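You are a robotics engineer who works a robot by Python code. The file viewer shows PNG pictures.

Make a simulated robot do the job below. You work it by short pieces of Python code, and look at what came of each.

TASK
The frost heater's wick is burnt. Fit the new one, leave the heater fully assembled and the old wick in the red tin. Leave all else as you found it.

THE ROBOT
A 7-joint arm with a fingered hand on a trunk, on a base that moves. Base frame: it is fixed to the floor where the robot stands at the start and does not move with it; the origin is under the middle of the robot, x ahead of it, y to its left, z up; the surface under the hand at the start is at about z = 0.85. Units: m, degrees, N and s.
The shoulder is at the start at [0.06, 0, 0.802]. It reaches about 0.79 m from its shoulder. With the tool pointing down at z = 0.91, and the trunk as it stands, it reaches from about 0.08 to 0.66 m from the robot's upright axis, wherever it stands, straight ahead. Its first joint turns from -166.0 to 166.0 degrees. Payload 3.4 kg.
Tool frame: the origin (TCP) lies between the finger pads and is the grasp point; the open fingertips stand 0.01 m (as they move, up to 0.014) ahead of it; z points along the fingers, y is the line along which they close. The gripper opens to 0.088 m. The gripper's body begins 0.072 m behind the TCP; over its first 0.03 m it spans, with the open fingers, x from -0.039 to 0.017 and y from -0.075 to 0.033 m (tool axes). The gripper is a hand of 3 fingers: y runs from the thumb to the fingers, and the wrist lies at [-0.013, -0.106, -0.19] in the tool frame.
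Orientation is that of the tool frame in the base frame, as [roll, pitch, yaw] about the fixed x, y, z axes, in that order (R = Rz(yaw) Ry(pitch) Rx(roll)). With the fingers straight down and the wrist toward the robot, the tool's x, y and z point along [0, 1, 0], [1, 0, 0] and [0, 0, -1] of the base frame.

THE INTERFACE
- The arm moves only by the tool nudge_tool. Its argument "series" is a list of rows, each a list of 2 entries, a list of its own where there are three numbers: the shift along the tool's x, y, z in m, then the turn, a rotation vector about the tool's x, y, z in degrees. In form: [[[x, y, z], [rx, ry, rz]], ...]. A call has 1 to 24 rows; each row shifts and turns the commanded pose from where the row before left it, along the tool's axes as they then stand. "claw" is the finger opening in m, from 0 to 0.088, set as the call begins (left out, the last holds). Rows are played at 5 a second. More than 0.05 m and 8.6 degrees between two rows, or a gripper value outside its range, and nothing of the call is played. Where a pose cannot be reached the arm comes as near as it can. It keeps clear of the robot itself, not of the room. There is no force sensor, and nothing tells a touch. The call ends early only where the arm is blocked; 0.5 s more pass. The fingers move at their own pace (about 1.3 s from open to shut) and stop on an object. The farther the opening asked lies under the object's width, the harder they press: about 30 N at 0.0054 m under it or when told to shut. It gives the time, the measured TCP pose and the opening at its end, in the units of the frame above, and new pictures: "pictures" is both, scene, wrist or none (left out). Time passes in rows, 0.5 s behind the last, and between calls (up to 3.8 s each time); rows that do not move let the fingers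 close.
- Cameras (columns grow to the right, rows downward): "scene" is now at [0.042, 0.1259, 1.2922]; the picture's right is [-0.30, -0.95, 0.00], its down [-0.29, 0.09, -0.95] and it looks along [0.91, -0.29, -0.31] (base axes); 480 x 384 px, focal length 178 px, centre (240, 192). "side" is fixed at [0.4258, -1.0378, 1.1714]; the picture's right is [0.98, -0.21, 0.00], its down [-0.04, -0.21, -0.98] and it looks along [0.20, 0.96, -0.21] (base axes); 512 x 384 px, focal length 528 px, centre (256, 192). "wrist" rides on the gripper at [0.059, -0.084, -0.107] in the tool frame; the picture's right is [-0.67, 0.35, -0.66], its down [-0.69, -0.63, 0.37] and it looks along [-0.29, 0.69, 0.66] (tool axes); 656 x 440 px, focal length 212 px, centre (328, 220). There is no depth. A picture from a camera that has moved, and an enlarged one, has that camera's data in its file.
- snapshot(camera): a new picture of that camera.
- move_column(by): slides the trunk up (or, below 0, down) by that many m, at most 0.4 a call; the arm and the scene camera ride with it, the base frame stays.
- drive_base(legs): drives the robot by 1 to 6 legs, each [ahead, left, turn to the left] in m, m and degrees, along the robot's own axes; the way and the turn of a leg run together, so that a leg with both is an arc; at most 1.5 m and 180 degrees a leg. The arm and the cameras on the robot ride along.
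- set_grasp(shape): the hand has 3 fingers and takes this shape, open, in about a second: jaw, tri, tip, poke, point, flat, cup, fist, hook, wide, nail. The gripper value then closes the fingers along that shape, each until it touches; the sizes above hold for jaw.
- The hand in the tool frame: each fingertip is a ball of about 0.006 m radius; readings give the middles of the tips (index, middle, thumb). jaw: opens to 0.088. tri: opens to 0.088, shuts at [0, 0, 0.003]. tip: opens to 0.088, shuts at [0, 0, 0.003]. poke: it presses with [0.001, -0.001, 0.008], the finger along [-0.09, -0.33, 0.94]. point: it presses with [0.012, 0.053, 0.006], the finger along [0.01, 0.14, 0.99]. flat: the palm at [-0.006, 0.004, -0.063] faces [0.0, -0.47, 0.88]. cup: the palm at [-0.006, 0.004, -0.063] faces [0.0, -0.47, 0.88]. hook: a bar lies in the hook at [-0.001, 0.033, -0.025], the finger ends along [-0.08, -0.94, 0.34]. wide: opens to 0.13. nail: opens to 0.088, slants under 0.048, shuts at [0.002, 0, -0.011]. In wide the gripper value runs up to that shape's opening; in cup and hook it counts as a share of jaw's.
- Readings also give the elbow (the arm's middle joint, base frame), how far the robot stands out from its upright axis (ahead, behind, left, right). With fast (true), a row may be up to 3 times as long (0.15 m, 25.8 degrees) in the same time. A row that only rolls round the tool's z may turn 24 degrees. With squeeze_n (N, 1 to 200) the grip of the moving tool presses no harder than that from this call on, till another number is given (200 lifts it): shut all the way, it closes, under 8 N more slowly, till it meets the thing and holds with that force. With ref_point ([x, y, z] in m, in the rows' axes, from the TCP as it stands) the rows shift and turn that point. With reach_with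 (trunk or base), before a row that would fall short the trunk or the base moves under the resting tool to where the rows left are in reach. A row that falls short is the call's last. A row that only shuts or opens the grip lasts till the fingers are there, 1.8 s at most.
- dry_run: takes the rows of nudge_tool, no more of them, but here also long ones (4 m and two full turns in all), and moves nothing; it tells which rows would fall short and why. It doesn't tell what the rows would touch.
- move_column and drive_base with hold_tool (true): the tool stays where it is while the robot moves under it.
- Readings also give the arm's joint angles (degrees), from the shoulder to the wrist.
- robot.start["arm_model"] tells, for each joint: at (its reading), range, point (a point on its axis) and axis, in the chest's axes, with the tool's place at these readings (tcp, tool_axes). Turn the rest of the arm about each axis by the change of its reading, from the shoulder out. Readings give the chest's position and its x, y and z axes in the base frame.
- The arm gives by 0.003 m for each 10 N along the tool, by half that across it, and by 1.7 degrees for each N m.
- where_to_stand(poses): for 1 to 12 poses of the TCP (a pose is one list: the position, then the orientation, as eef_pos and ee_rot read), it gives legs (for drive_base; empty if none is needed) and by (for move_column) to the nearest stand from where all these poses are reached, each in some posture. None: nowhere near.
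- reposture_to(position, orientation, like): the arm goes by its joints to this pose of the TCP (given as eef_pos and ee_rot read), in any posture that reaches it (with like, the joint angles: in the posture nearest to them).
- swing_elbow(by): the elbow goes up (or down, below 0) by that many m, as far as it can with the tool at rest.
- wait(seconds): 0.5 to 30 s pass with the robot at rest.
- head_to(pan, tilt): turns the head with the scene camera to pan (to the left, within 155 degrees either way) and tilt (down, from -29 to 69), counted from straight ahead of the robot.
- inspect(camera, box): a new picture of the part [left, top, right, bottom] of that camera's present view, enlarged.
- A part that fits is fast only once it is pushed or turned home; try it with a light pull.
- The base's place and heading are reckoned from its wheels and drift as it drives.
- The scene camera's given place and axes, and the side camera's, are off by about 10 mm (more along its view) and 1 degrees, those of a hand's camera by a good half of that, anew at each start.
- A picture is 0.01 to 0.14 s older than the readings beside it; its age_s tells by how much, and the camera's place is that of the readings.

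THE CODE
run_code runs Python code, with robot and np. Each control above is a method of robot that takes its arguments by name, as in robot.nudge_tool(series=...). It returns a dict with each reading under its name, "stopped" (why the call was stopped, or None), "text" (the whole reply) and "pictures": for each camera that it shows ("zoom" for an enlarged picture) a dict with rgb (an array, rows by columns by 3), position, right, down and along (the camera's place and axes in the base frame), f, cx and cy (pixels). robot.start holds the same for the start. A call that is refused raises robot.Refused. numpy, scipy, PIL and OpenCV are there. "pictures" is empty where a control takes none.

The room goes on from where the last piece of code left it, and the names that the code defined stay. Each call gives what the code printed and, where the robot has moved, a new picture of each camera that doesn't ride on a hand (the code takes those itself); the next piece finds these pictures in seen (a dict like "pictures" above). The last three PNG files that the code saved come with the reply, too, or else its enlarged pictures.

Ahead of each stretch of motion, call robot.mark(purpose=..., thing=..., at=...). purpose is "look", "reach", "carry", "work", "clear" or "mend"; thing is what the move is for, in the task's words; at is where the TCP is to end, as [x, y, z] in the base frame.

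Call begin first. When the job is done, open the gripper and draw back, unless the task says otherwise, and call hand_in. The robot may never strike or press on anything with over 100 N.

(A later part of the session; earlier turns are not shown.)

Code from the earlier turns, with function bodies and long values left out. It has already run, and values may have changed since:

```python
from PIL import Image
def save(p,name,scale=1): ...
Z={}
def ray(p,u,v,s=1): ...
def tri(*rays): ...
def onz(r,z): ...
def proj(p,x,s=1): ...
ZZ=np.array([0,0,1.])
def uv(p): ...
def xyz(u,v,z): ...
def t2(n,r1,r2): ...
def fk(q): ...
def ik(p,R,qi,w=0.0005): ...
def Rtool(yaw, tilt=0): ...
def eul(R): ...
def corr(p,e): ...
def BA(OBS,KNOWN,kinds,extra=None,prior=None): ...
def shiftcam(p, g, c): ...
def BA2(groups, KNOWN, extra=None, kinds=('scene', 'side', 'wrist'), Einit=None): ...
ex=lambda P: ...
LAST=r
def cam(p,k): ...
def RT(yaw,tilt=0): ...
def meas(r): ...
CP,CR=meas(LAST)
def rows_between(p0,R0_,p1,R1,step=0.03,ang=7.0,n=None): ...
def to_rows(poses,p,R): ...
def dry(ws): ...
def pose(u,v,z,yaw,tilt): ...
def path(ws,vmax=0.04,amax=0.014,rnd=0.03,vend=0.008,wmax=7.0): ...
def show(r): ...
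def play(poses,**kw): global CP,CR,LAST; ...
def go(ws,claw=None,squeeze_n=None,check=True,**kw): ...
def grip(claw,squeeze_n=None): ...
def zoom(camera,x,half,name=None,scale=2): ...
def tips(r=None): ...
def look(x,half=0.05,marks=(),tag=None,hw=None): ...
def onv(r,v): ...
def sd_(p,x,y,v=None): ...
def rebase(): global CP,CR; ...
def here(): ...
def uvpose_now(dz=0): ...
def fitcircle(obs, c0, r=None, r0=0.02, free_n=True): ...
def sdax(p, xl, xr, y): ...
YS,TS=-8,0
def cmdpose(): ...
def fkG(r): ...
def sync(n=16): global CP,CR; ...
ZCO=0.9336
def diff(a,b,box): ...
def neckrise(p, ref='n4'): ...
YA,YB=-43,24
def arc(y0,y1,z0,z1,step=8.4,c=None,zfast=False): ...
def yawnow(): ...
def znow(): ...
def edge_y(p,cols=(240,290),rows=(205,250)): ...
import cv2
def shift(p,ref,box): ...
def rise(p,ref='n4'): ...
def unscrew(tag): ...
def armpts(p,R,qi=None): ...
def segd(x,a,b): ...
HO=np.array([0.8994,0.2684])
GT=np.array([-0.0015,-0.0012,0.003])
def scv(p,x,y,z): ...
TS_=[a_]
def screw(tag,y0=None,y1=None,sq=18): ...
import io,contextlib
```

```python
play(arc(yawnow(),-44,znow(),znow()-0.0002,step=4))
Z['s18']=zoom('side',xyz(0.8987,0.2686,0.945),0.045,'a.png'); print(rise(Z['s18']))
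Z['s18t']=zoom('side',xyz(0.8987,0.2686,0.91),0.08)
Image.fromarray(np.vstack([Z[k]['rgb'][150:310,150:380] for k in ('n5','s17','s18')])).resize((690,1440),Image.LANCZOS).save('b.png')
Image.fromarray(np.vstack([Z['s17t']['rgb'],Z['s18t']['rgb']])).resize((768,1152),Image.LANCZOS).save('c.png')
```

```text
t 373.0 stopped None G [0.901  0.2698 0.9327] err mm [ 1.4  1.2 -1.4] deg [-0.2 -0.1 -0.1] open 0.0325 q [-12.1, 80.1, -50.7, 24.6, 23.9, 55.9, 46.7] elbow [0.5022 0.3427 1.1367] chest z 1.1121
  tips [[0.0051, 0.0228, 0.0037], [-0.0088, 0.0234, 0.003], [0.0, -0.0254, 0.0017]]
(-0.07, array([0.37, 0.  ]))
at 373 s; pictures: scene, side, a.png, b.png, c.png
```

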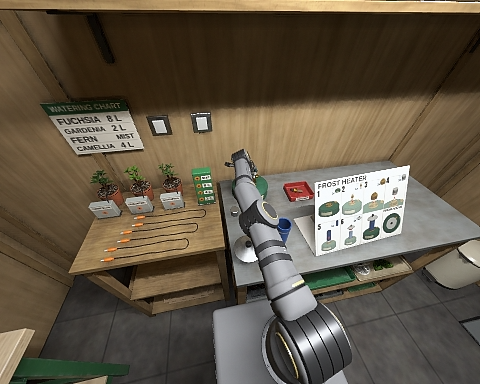

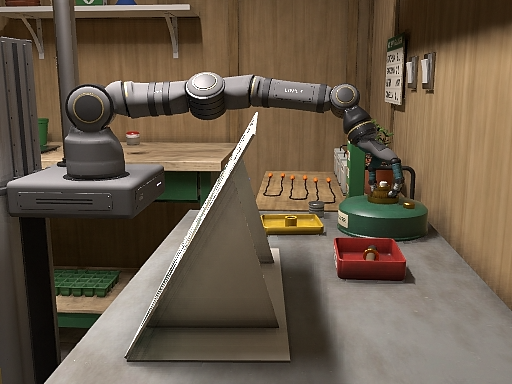

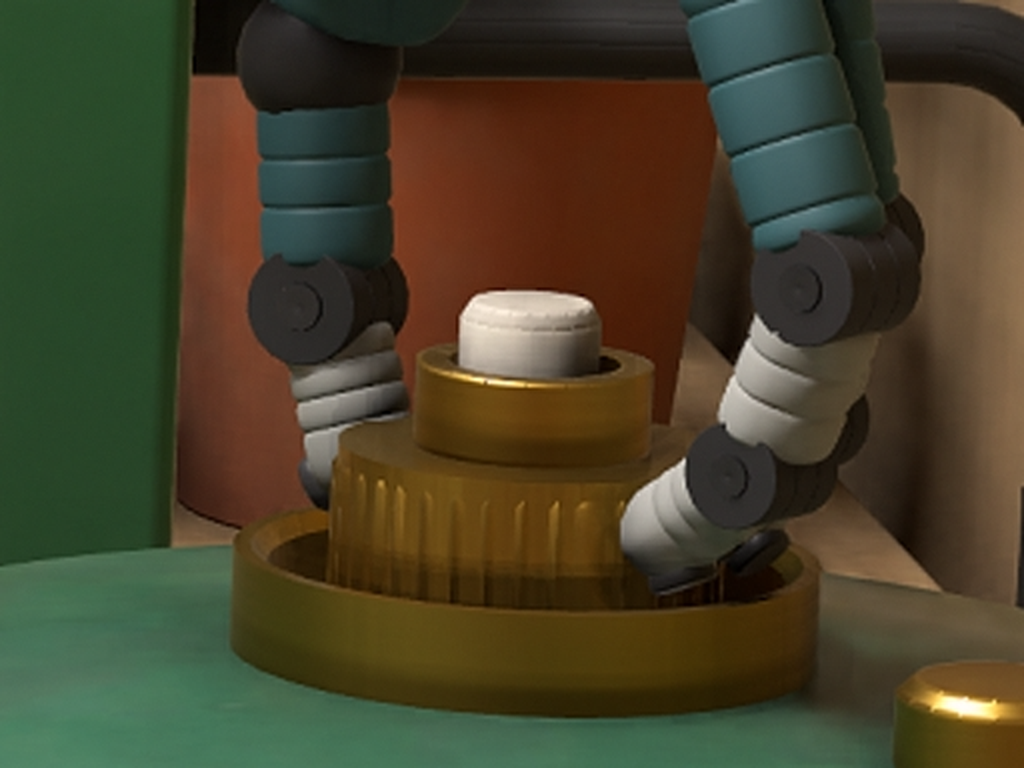

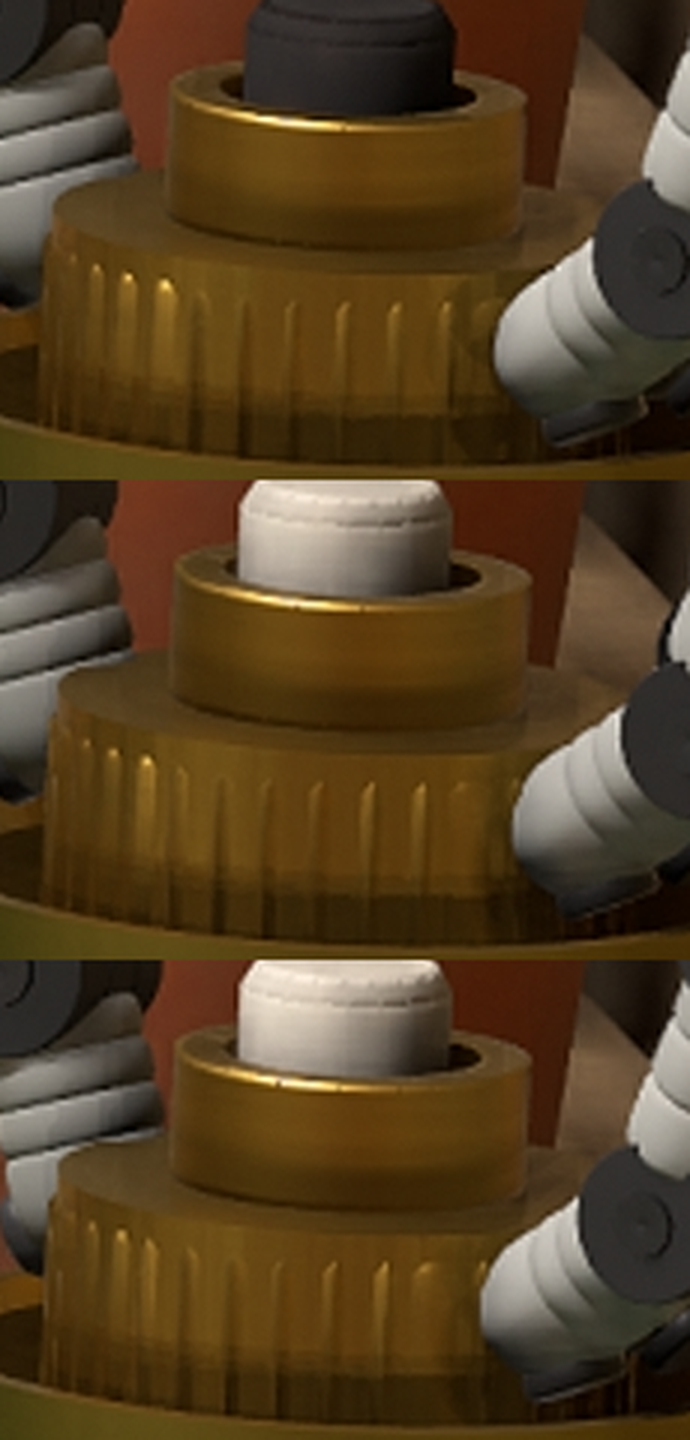

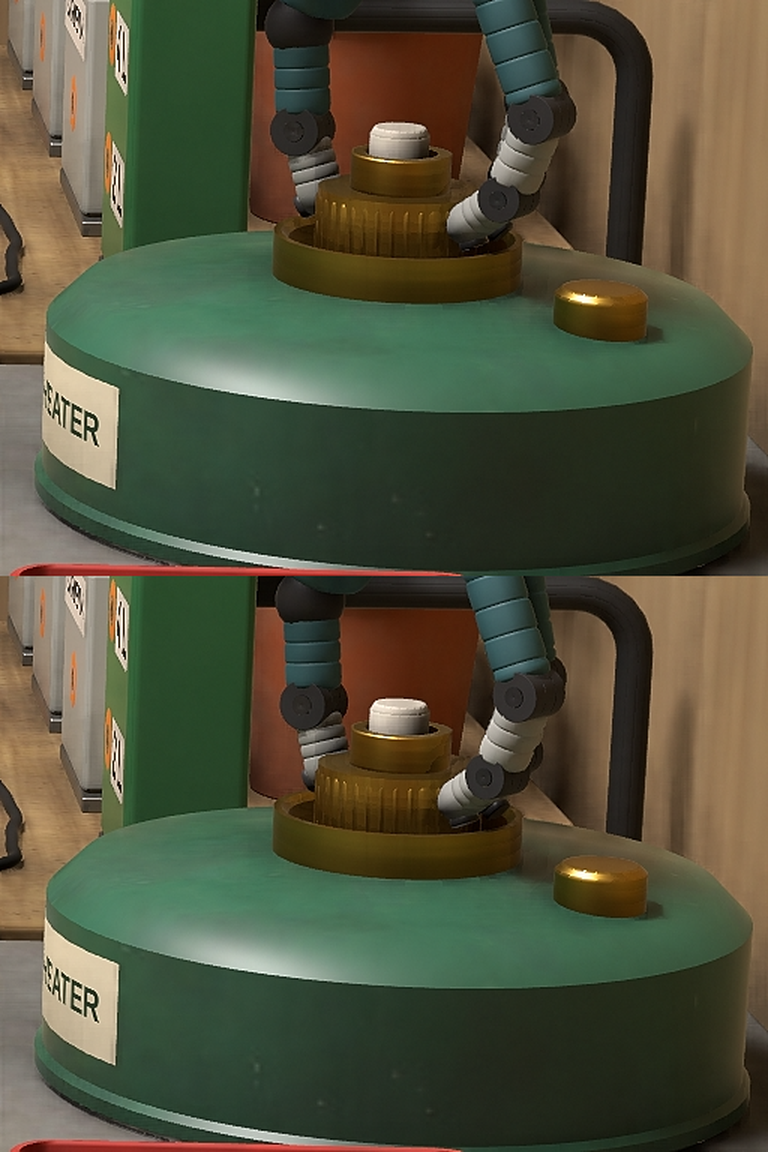

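```python
from scipy.ndimage import gaussian_filter1d, map_coordinates
def knurl(p,cu=0.8992):
    q=cam(p,'side'); th=np.arange(-48,25,0.25); out=[]
    v0=np.arctan2(*(uv(q['position'])[:2]-np.array([cu,0.2687]))[::-1])
    g=p['rgb'].astype(float).sum(2)
    for z in np.arange(0.931,0.9365,0.0005):
        pts=np.array([proj(q,xyz(cu+0.0225*np.cos(v0+np.radians(t)),0.2687+0.0225*np.sin(v0+np.radians(t)),z)) for t in th])
        out.append(map_coordinates(g,[pts[:,1]-0.5,pts[:,0]-0.5],order=1))
    a=np.log(np.mean(out,0)); return gaussian_filter1d(a,2)-gaussian_filter1d(a,14)
def kturn(a,b,expect):
    A=knurl(a);B=knurl(b); best=[]
    for s in range(-8,int(expect*4)+12):
        x,y=(A[s:],B[:len(B)-s]) if s>=0 else (A[:s],B[-s:])
        best.append((round(float(np.corrcoef(x,y)[0,1]),2),s/4))
    return max(best)
def tankturn(a,b):
    f=lambda p:cv2.cvtColor(p['rgb'],cv2.COLOR_RGB2GRAY).astype(np.float32)
    res=cv2.matchTemplate(f(b)[250:335,40:125],f(a)[260:325,58:88],cv2.TM_CCOEFF_NORMED); y,x=np.unravel_index(res.argmax(),res.shape)
    res2=cv2.matchTemplate(f(b)[178:238,330:470],f(a)[184:232,362:440],cv2.TM_CCOEFF_NORMED); y2,x2=np.unravel_index(res2.argmax(),res2.shape)
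    return x-18,x2-32
print(kturn(Z['s16'],Z['s17'],27),kturn(Z['s17'],Z['s18'],7),tankturn(Z['s16t'],Z['s18t']),tankturn(Z['n5t'],Z['s18t']))
```

```text
(0.68, 13.5) (0.8, 7.5) (np.int64(0), np.int64(0)) (np.int64(1), np.int64(1))
at 373 s; pictures: none, as the robot has not moved
```

```python
zg=ZCO+0.0002
play([(CP,CR)]+arc(yawnow(),12,znow(),zg,zfast=True),claw=0.055)
grip(0.0,16)
Z['s19']=zoom('side',xyz(0.8987,0.2686,0.945),0.045)
play(arc(12,-5,zg,zg,step=5))
Z['s20']=zoom('side',xyz(0.8987,0.2686,0.945),0.045,'a.png'); Z['s20t']=zoom('side',xyz(0.8987,0.2686,0.91),0.08)
print(rise(Z['s19']),rise(Z['s20']),kturn(Z['s18'],Z['s19'],3),kturn(Z['s19'],Z['s20'],17),tankturn(Z['s18t'],Z['s20t']))
Image.fromarray(np.vstack([Z[k]['rgb'][150:310,150:380] for k in ('s18','s19','s20')])).resize((690,1440),Image.LANCZOS).save('b.png')
```

```text
t 376.5 stopped None G [0.8988 0.268  0.934 ] err mm [-0.8 -0.6  0.2] deg [0. 0. 0.] open 0.0559 q [2.6, 67.8, -15.8, 39.1, 37.2, 42.2, -36.9] elbow [0.4981 0.2925 1.1777] chest z 1.1112
  tips [[0.0053, 0.0339, 0.0034], [-0.0092, 0.0325, 0.0034], [0.0001, -0.0331, 0.0024]]
t 378.0 stopped None G [0.8996 0.2677 0.9334] err mm [ 0.  -0.9 -0.4] deg [ 0.   0.1 -0.1] open 0.0356 q [2.5, 67.9, -15.8, 39.1, 37.2, 42.1, -36.8] elbow [0.4981 0.2925 1.1777] chest z 1.1112
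  tips [[0.0049, 0.0231, 0.0036], [-0.0094, 0.0238, 0.0034], [-0.0004, -0.025, 0.0018]]
t 379.4 stopped None G [0.8995 0.2701 0.9316] err mm [-0.2  1.5 -2.2] deg [-0.  -0.3  0.2] open 0.0326 q [-5.8, 65.2, -25.9, 46.7, 34.0, 35.6, -14.5] elbow [0.4924 0.3251 1.1921] chest z 1.1112
  tips [[0.0054, 0.0218, 0.0033], [-0.0088, 0.0233, 0.0038], [-0.0027, -0.026, 0.0023]]
(-0.14, array([ 0.13, -0.  ])) (-0.21, array([ 0.11, -0.03])) (0.86, 0.25) (0.76, 1.0) (np.int64(0), np.int64(0))
at 379 s; pictures: scene, side, a.png, b.png
```

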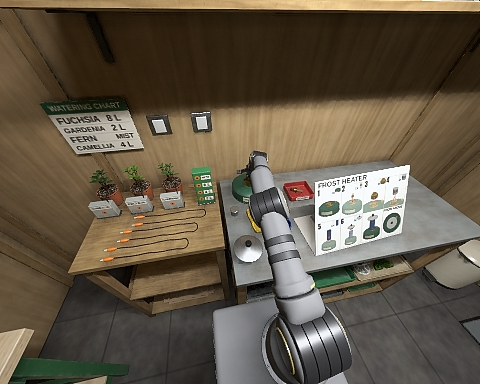

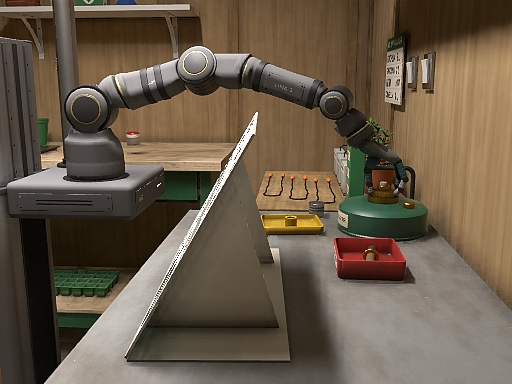

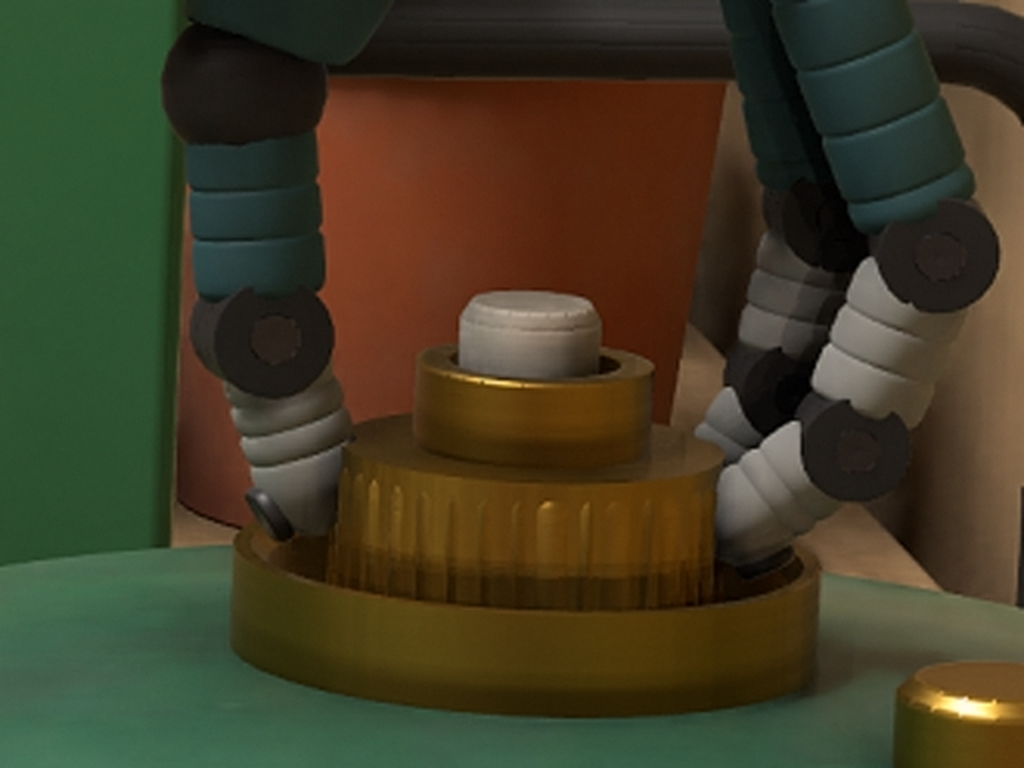

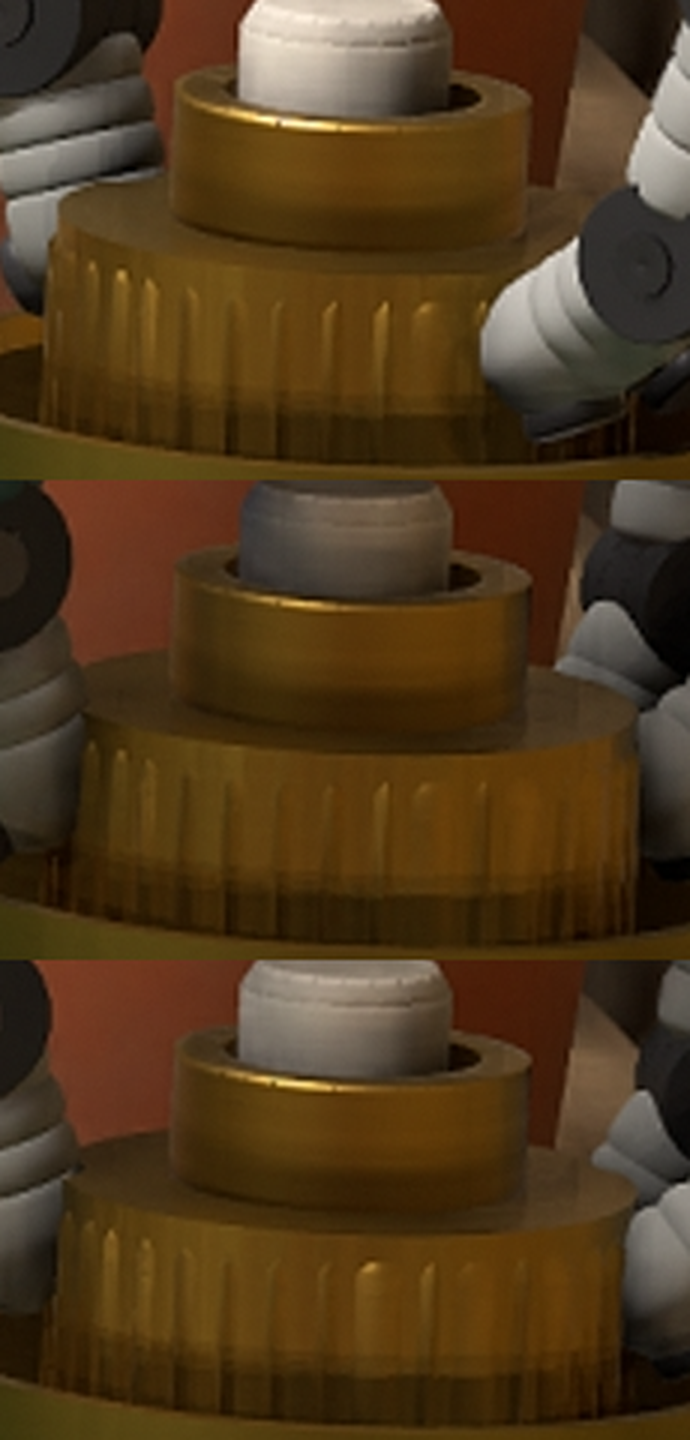

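```python
play(arc(-5,-14,zg,zg,step=4))
Z['s21']=zoom('side',xyz(0.8987,0.2686,0.945),0.045,'a.png'); Z['s21t']=zoom('side',xyz(0.8987,0.2686,0.91),0.08)
print(rise(Z['s21']),kturn(Z['s20'],Z['s21'],6),tankturn(Z['s18t'],Z['s21t']))
Image.fromarray(np.vstack([Z[k]['rgb'][150:310,150:380] for k in ('s19','s20','s21')])).resize((690,1440),Image.LANCZOS).save('b.png')
```

```text
t 380.7 stopped None G [0.9005 0.2699 0.9326] err mm [ 0.9  1.3 -1.2] deg [ 0.  -0.1  0.4] open 0.0329 q [-9.8, 66.9, -32.6, 46.1, 31.9, 36.3, -0.9] elbow [0.4961 0.3395 1.1853] chest z 1.1112
  tips [[0.0051, 0.0224, 0.0026], [-0.0094, 0.0235, 0.0033], [-0.001, -0.0267, 0.0025]]
(-0.19, array([ 0.18, -0.02])) (0.79, 8.0) (np.int64(0), np.int64(0))
at 381 s; pictures: scene, side, a.png, b.png
```

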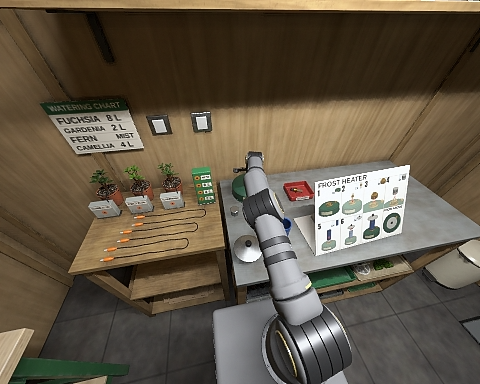

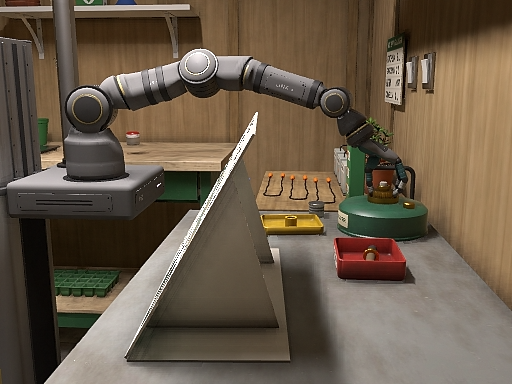

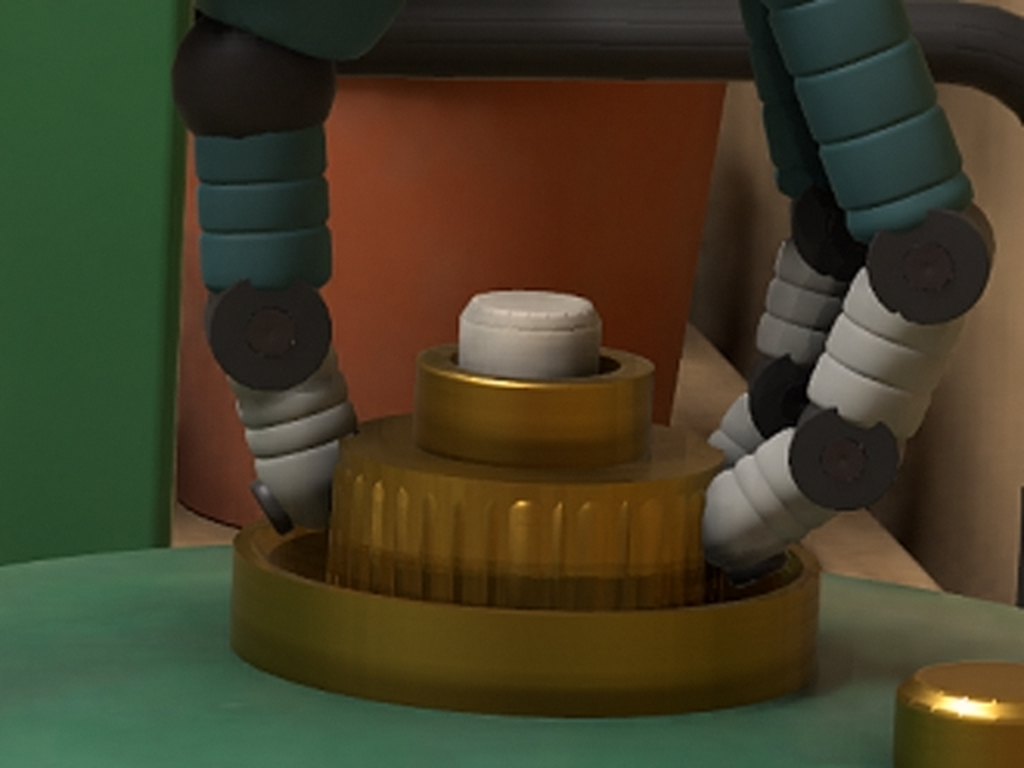

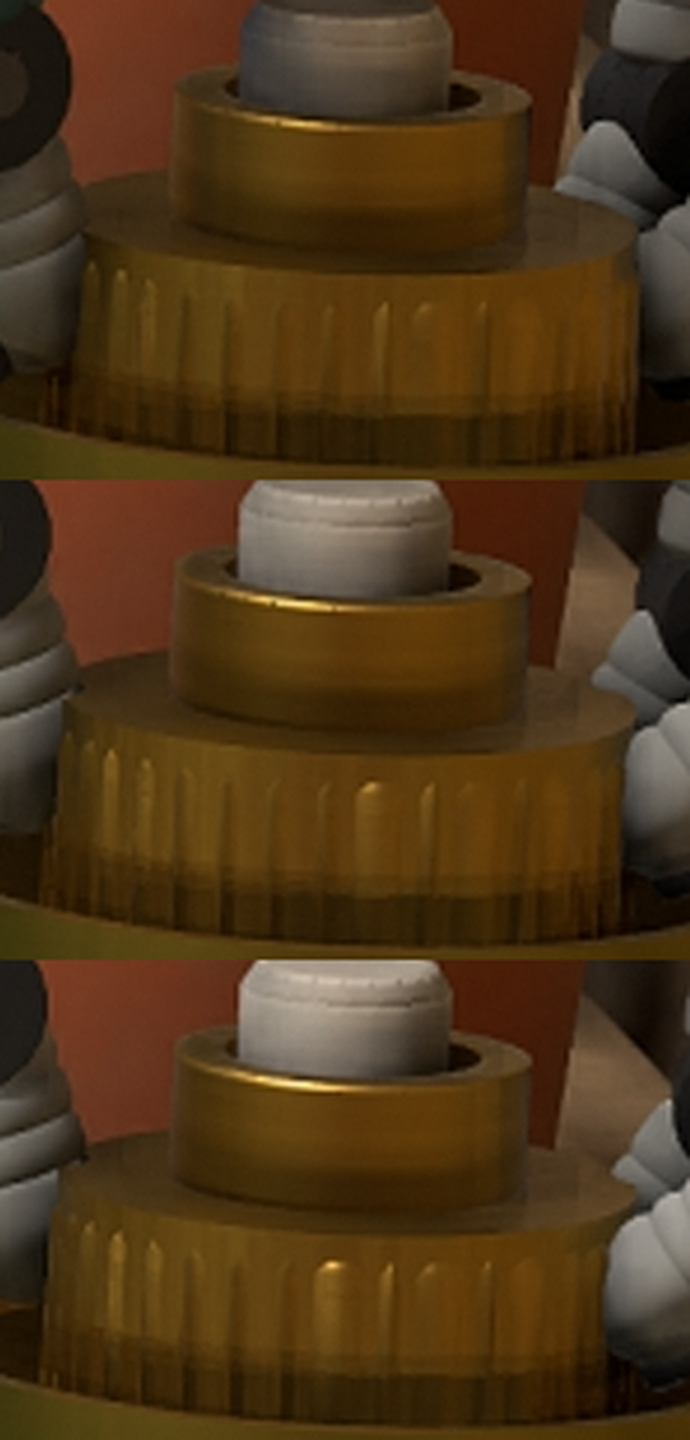

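```python
play(arc(-14,-29,zg,zg,step=5))
Z['s22']=zoom('side',xyz(0.8987,0.2686,0.945),0.045); Z['s22t']=zoom('side',xyz(0.8987,0.2686,0.91),0.08)
tt=tankturn(Z['s18t'],Z['s22t']); print(rise(Z['s22']),kturn(Z['s21'],Z['s22'],14),tt)
Image.fromarray(np.vstack([Z[k]['rgb'][150:310,150:380] for k in ('s20','s21','s22')])).resize((690,1440),Image.LANCZOS).save('b.png')
```

```text
t 382.0 stopped None G [0.9028 0.2712 0.9328] err mm [ 3.1  2.6 -1. ] deg [-0.3  0.   0.9] open 0.0327 q [-14.8, 71.5, -43.4, 41.5, 28.3, 41.8, 22.3] elbow [0.4955 0.3562 1.1709] chest z 1.1111
  tips [[0.0051, 0.0224, 0.0026], [-0.0087, 0.024, 0.0035], [-0.0007, -0.0257, 0.003]]
(-0.21, array([ 0.25, -0.02])) (0.69, 9.0) (np.int64(0), np.int64(0))
at 382 s; pictures: scene, side, b.png
```

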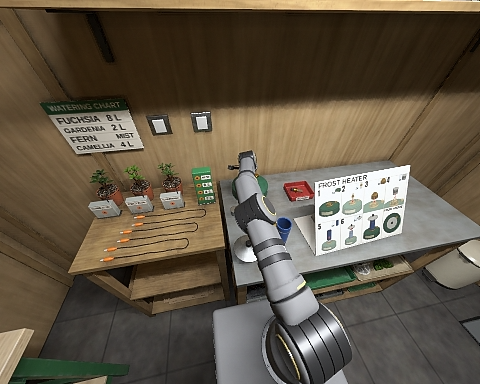

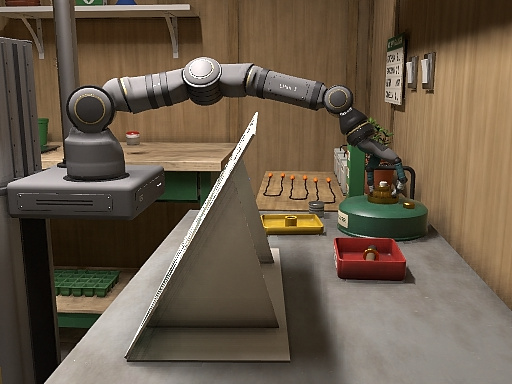

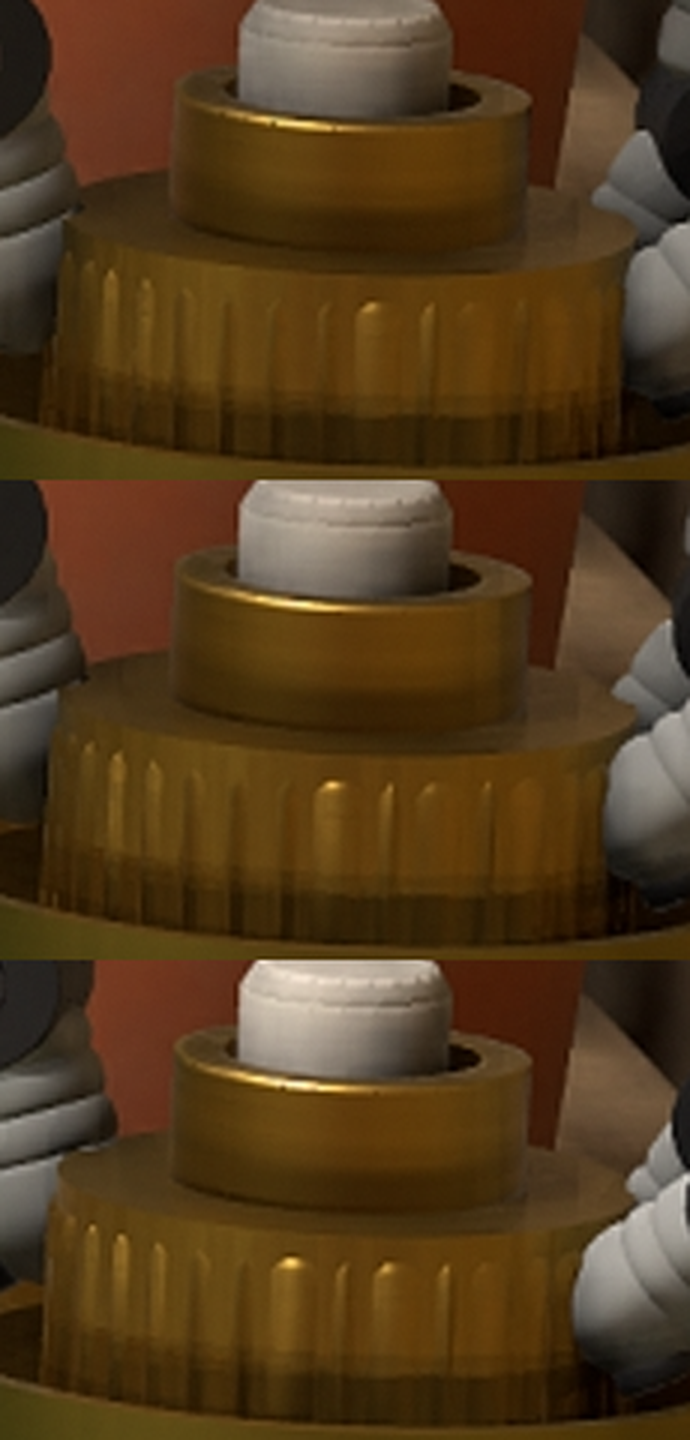

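```python
robot.mark(purpose='clear',thing="the frost heater's knurled collar",at=[float(x) for x in CP+ZZ*0.05])
grip(0.058)
Z['s23']=zoom('side',xyz(0.8987,0.2686,0.945),0.045,'d.png'); print(rise(Z['s23']),kturn(Z['s22'],Z['s23'],1))
sync()
KC=np.array([0.7606,0.3733])
robot.mark(purpose='reach',thing="the frost heater's perforated cap",at=[float(x) for x in pose(*KC,0.869,YS,0)[0]])
g=uv(CP+CR@GT)
go([pose(g[0],g[1],0.99,-22,0),pose(*KC,0.965,YS,0),pose(*KC,0.90,YS,0)],rnd=0.028)
sync()
look(xyz(*KC,0.885),0.05,[xyz(*KC,0.885)],'p1');
Image.open('d.png').save('b.png')
```

```text
t 383.2 stopped None G [0.8988 0.2688 0.9346] err mm [-0.8  0.2  0.8] deg [-0.3  0.   0.1] open 0.0585 q [-15.0, 71.6, -44.0, 41.8, 28.1, 42.1, 23.3] elbow [0.4965 0.3552 1.1704] chest z 1.1102
  tips [[0.0051, 0.0352, 0.0032], [-0.0094, 0.0344, 0.0033], [-0.0016, -0.0361, 0.0028]]
(-0.1, array([ 0.26, -0.01])) (0.98, -0.75)
sync n 16 rms 0.18 cmdG [0.9    0.2687 0.9339] cmd-tracked [0.4 0.1 0.1] [ 0.   -0.06 -0.06] meas-cmd [-1.2  0.2  0.7] [-0.28  0.06  0.16]
t 386.2 stopped None G [0.7607 0.3746 0.8996] err mm [ 0.1  1.3 -0.4] deg [0.1 0.  0.1] open 0.0589 q [-31.2, 40.1, -27.7, 101.5, 31.0, 7.9, -6.6] elbow [0.4133 0.399  1.2906] chest z 1.1121
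  tips [[0.0054, 0.0352, 0.0039], [-0.0103, 0.0358, 0.0034], [0.0, -0.0357, 0.0031]]
sync n 16 rms 0.2 cmdG [0.7596 0.3729 0.8998] cmd-tracked [-1.  -0.4 -0.2] [0.1  0.07 0.03] meas-cmd [ 1.1  1.7 -0.2] [ 0.03 -0.02  0.07]
at 386 s; pictures: scene, side, a.png, c.png, b.png
```

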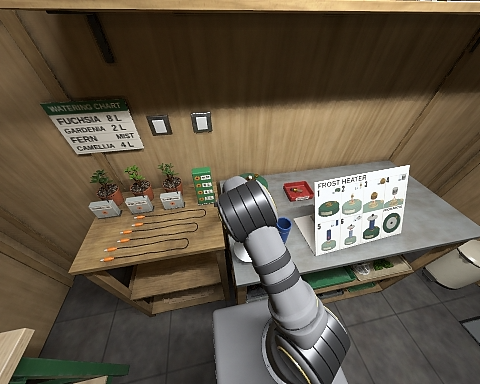

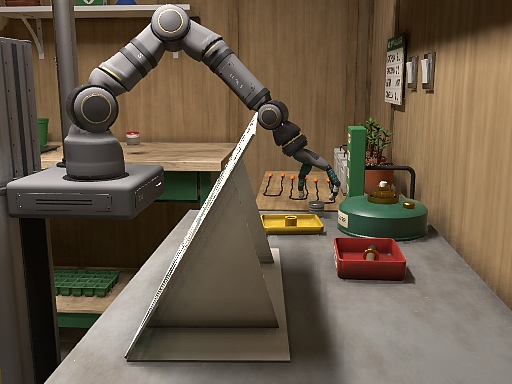

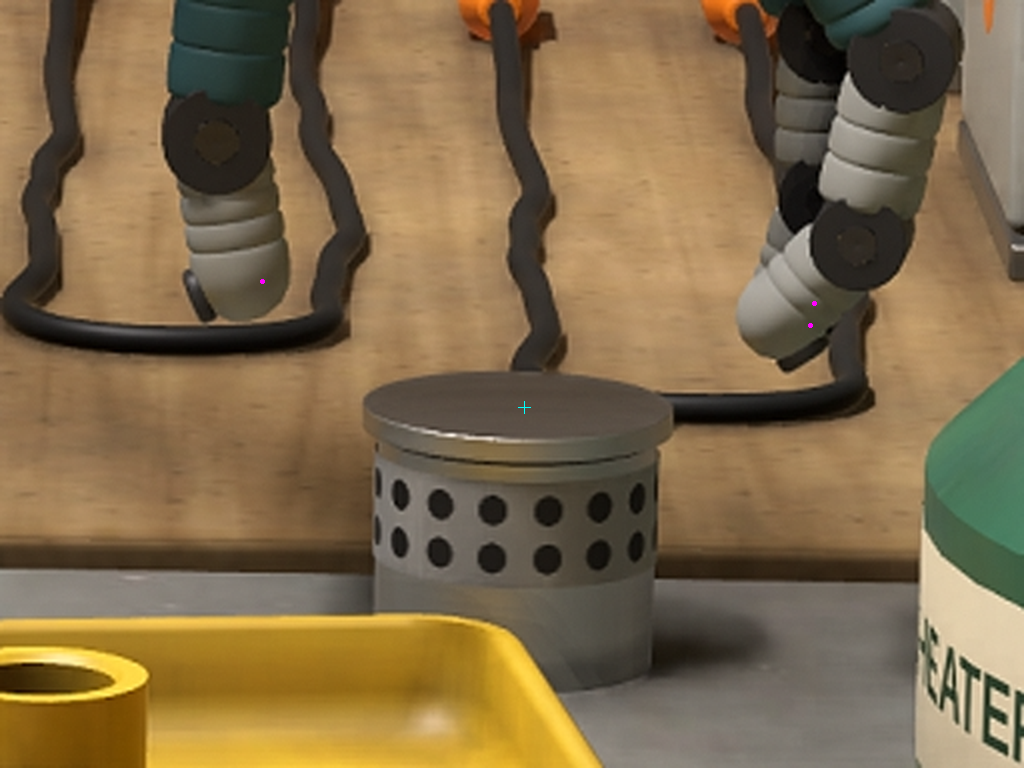

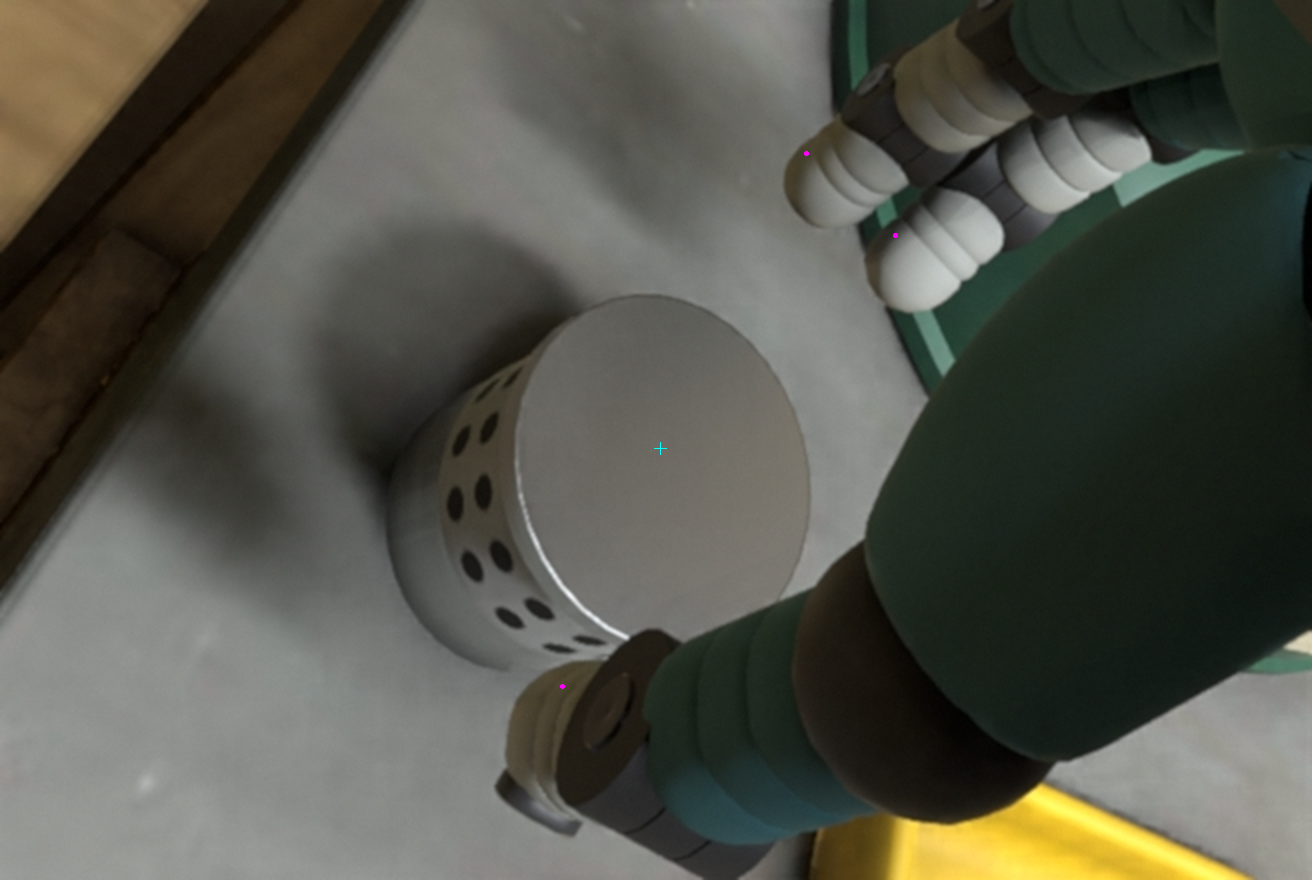

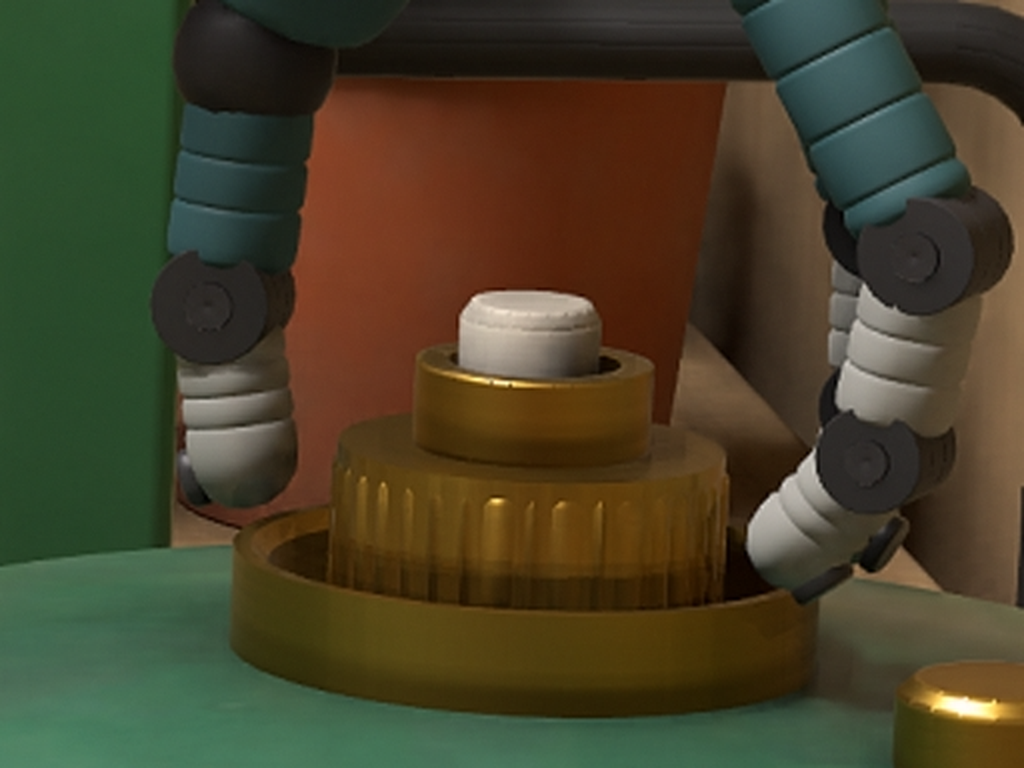

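```python
g=uv(CP+CR@GT)
go([pose(g[0]+0.0005,g[1],0.869,YS,0)],vmax=0.012,amax=0.005,vend=0.004)
grip(0.0,12)
assert 0.018<LAST['opening']<0.04
robot.mark(purpose='carry',thing="the frost heater's perforated cap",at=[float(x) for x in pose(*HO,0.958,6,0)[0]])
go([pose(g[0],g[1],0.98,YS,0),pose(*HO,1.005,6,0),pose(*HO,0.980,6,0)],rnd=0.03,vmax=0.035)
sync()
Z['p2']=zoom('side',xyz(*HO,0.965),0.05,'a.png'); Z['p2s']=zoom('scene',xyz(*HO,0.96),0.06,'b.png'); Z['p2w']=zoom('wrist',xyz(*HO,0.96),0.05,'c.png')
```

```text
t 387.6 stopped None G [0.7596 0.3737 0.871 ] err mm [-0.5  0.8  2. ] deg [0.1 0.  0.1] open 0.0589 q [-27.3, 43.6, -22.9, 100.8, 31.5, 3.7, -7.5] elbow [0.431  0.3955 1.2822] chest z 1.1121
  tips [[0.0054, 0.0352, 0.0039], [-0.0103, 0.0358, 0.0034], [0.0, -0.0357, 0.0031]]
t 389.4 stopped None G [0.7594 0.3737 0.8709] err mm [-0.7  0.8  1.9] deg [0.1 0.  0.1] open 0.0279 q [-27.2, 43.6, -22.9, 100.8, 31.4, 3.7, -7.6] elbow [0.431  0.3955 1.2822] chest z 1.1121
  tips [[0.0047, 0.0193, 0.0021], [-0.0101, 0.0197, 0.0031], [0.0008, -0.0228, 0.0027]]
t 392.5 stopped None G [0.9011 0.2685 0.9804] err mm [1.7 0.  0.4] deg [ 0.1 -0.2 -0.2] open 0.0284 q [-0.7, 63.0, -21.3, 40.1, 35.4, 44.6, -26.8] elbow [0.4909 0.3044 1.2029] chest z 1.1104
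  tips [[0.0047, 0.0193, 0.0021], [-0.0101, 0.0197, 0.0031], [0.0, -0.0231, 0.0026]]
sync n 16 rms 0.2 cmdG [0.8996 0.2684 0.9805] cmd-tracked [0.2 0.  0.5] [-0.07 -0.04 -0.04] meas-cmd [ 1.6  0.  -0.1] [ 0.13 -0.17 -0.16]
at 392 s; pictures: scene, side, a.png, b.png, c.png
```

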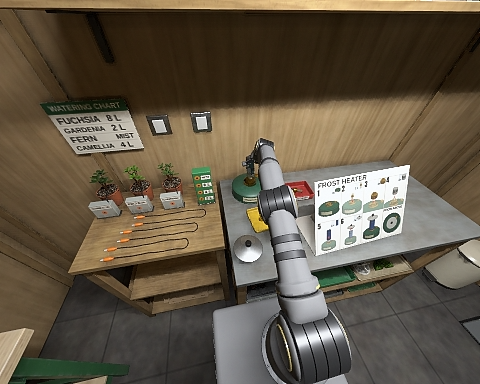

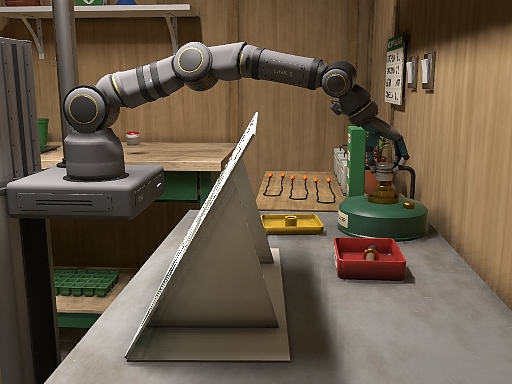

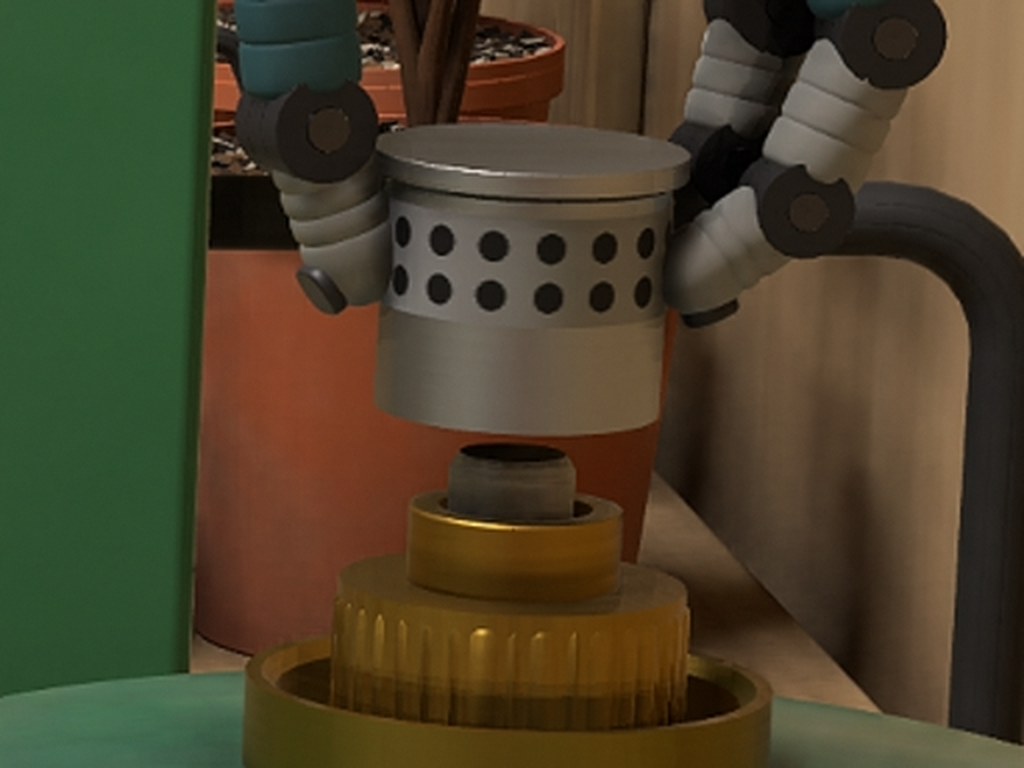

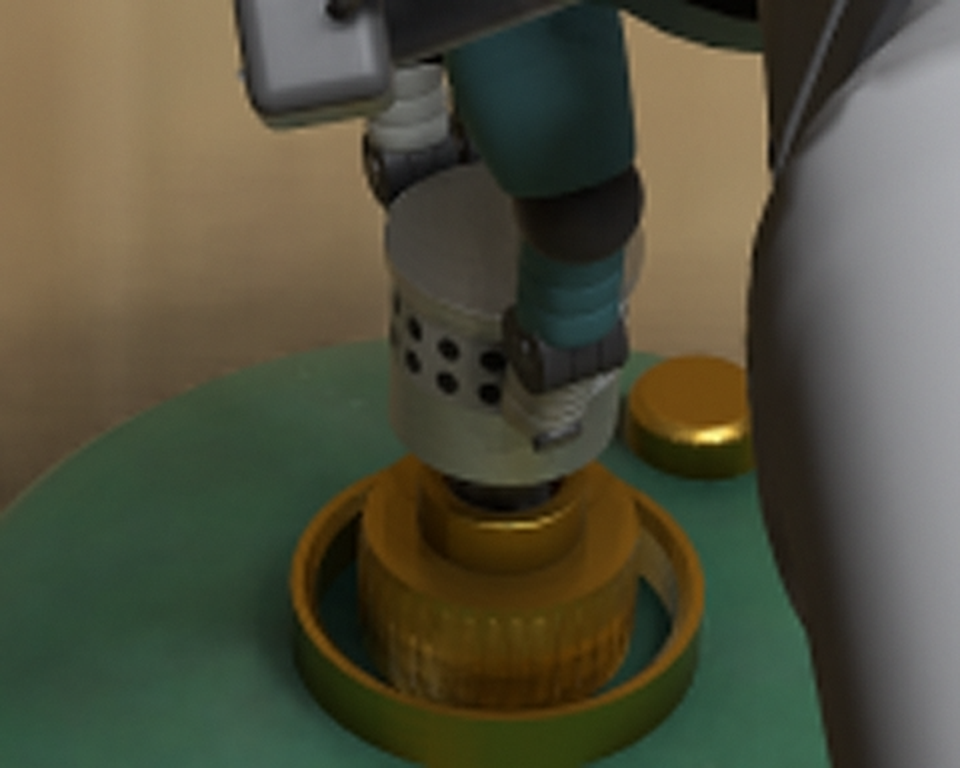

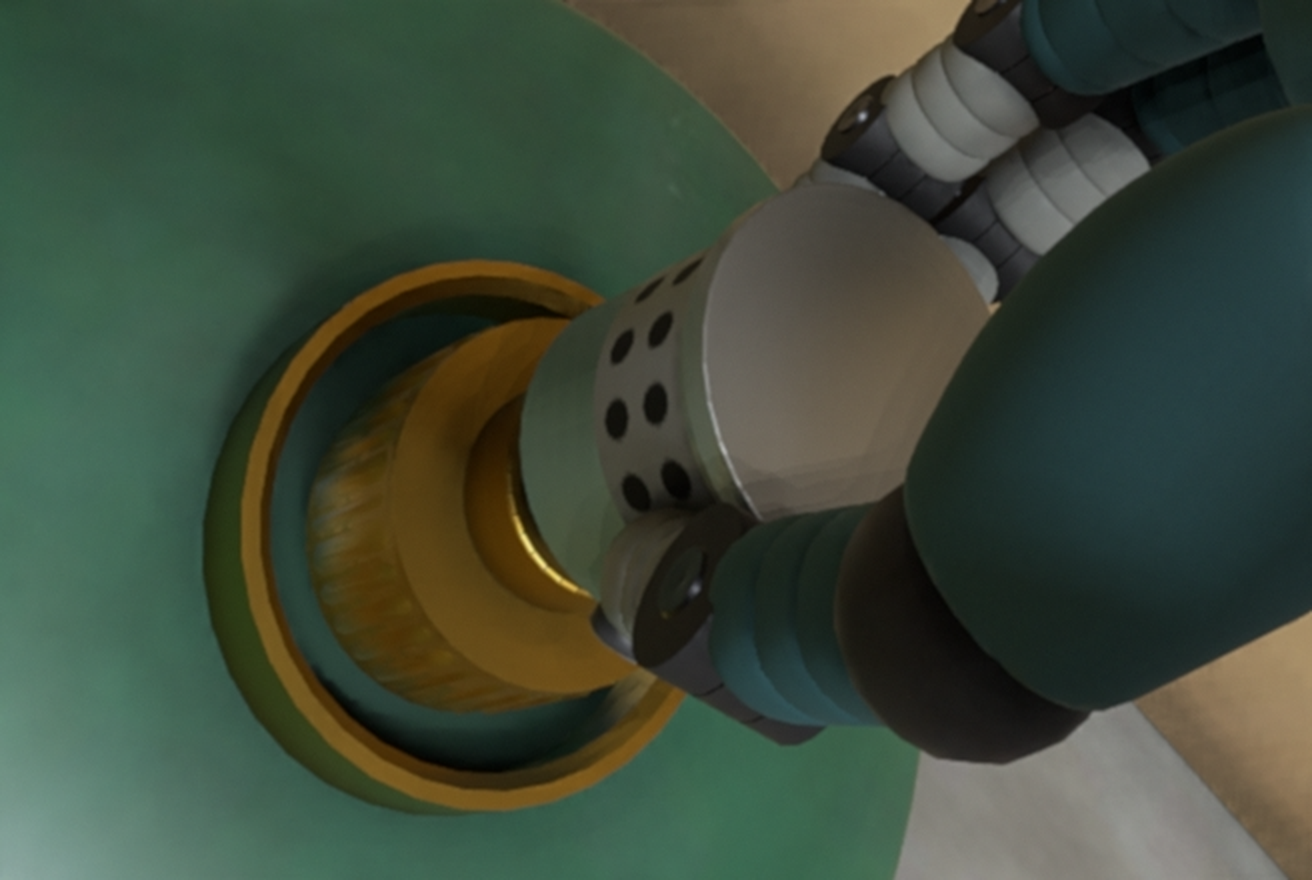

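```python
p=Z['p2']; b=sdax(p,374,660,408)[0]; print(b,sdax(p,376,691,149),sdax(p,409,623,507))
g=uv(CP+CR@GT); dz=b[2]-0.9398
go([pose(g[0]-0.0002,g[1],g[2]-dz-0.0008,6,0)],vmax=0.005,amax=0.002,vend=0.003)
Z['p3']=zoom('side',xyz(*HO,0.96),0.05,'b.png')
print(sd_(Z['k0'],540,258))
```

```text
[0.8985 0.2687 0.9629] (array([0.8991, 0.2687, 0.9967]), 0.0197) (array([0.899 , 0.2687, 0.9498]), 0.0135)
t 394.1 stopped None G [0.8996 0.2685 0.9586] err mm [0.3 0.1 1.9] deg [ 0.1 -0.2 -0.2] open 0.0285 q [-0.6, 64.2, -20.1, 42.2, 35.9, 41.4, -28.3] elbow [0.492  0.3081 1.1951] chest z 1.1104
  tips [[0.0047, 0.0193, 0.0021], [-0.0101, 0.0197, 0.0031], [0.0, -0.0231, 0.0026]]
[0.8989 0.2687 0.9738]
at 394 s; pictures: scene, side, b.png
```

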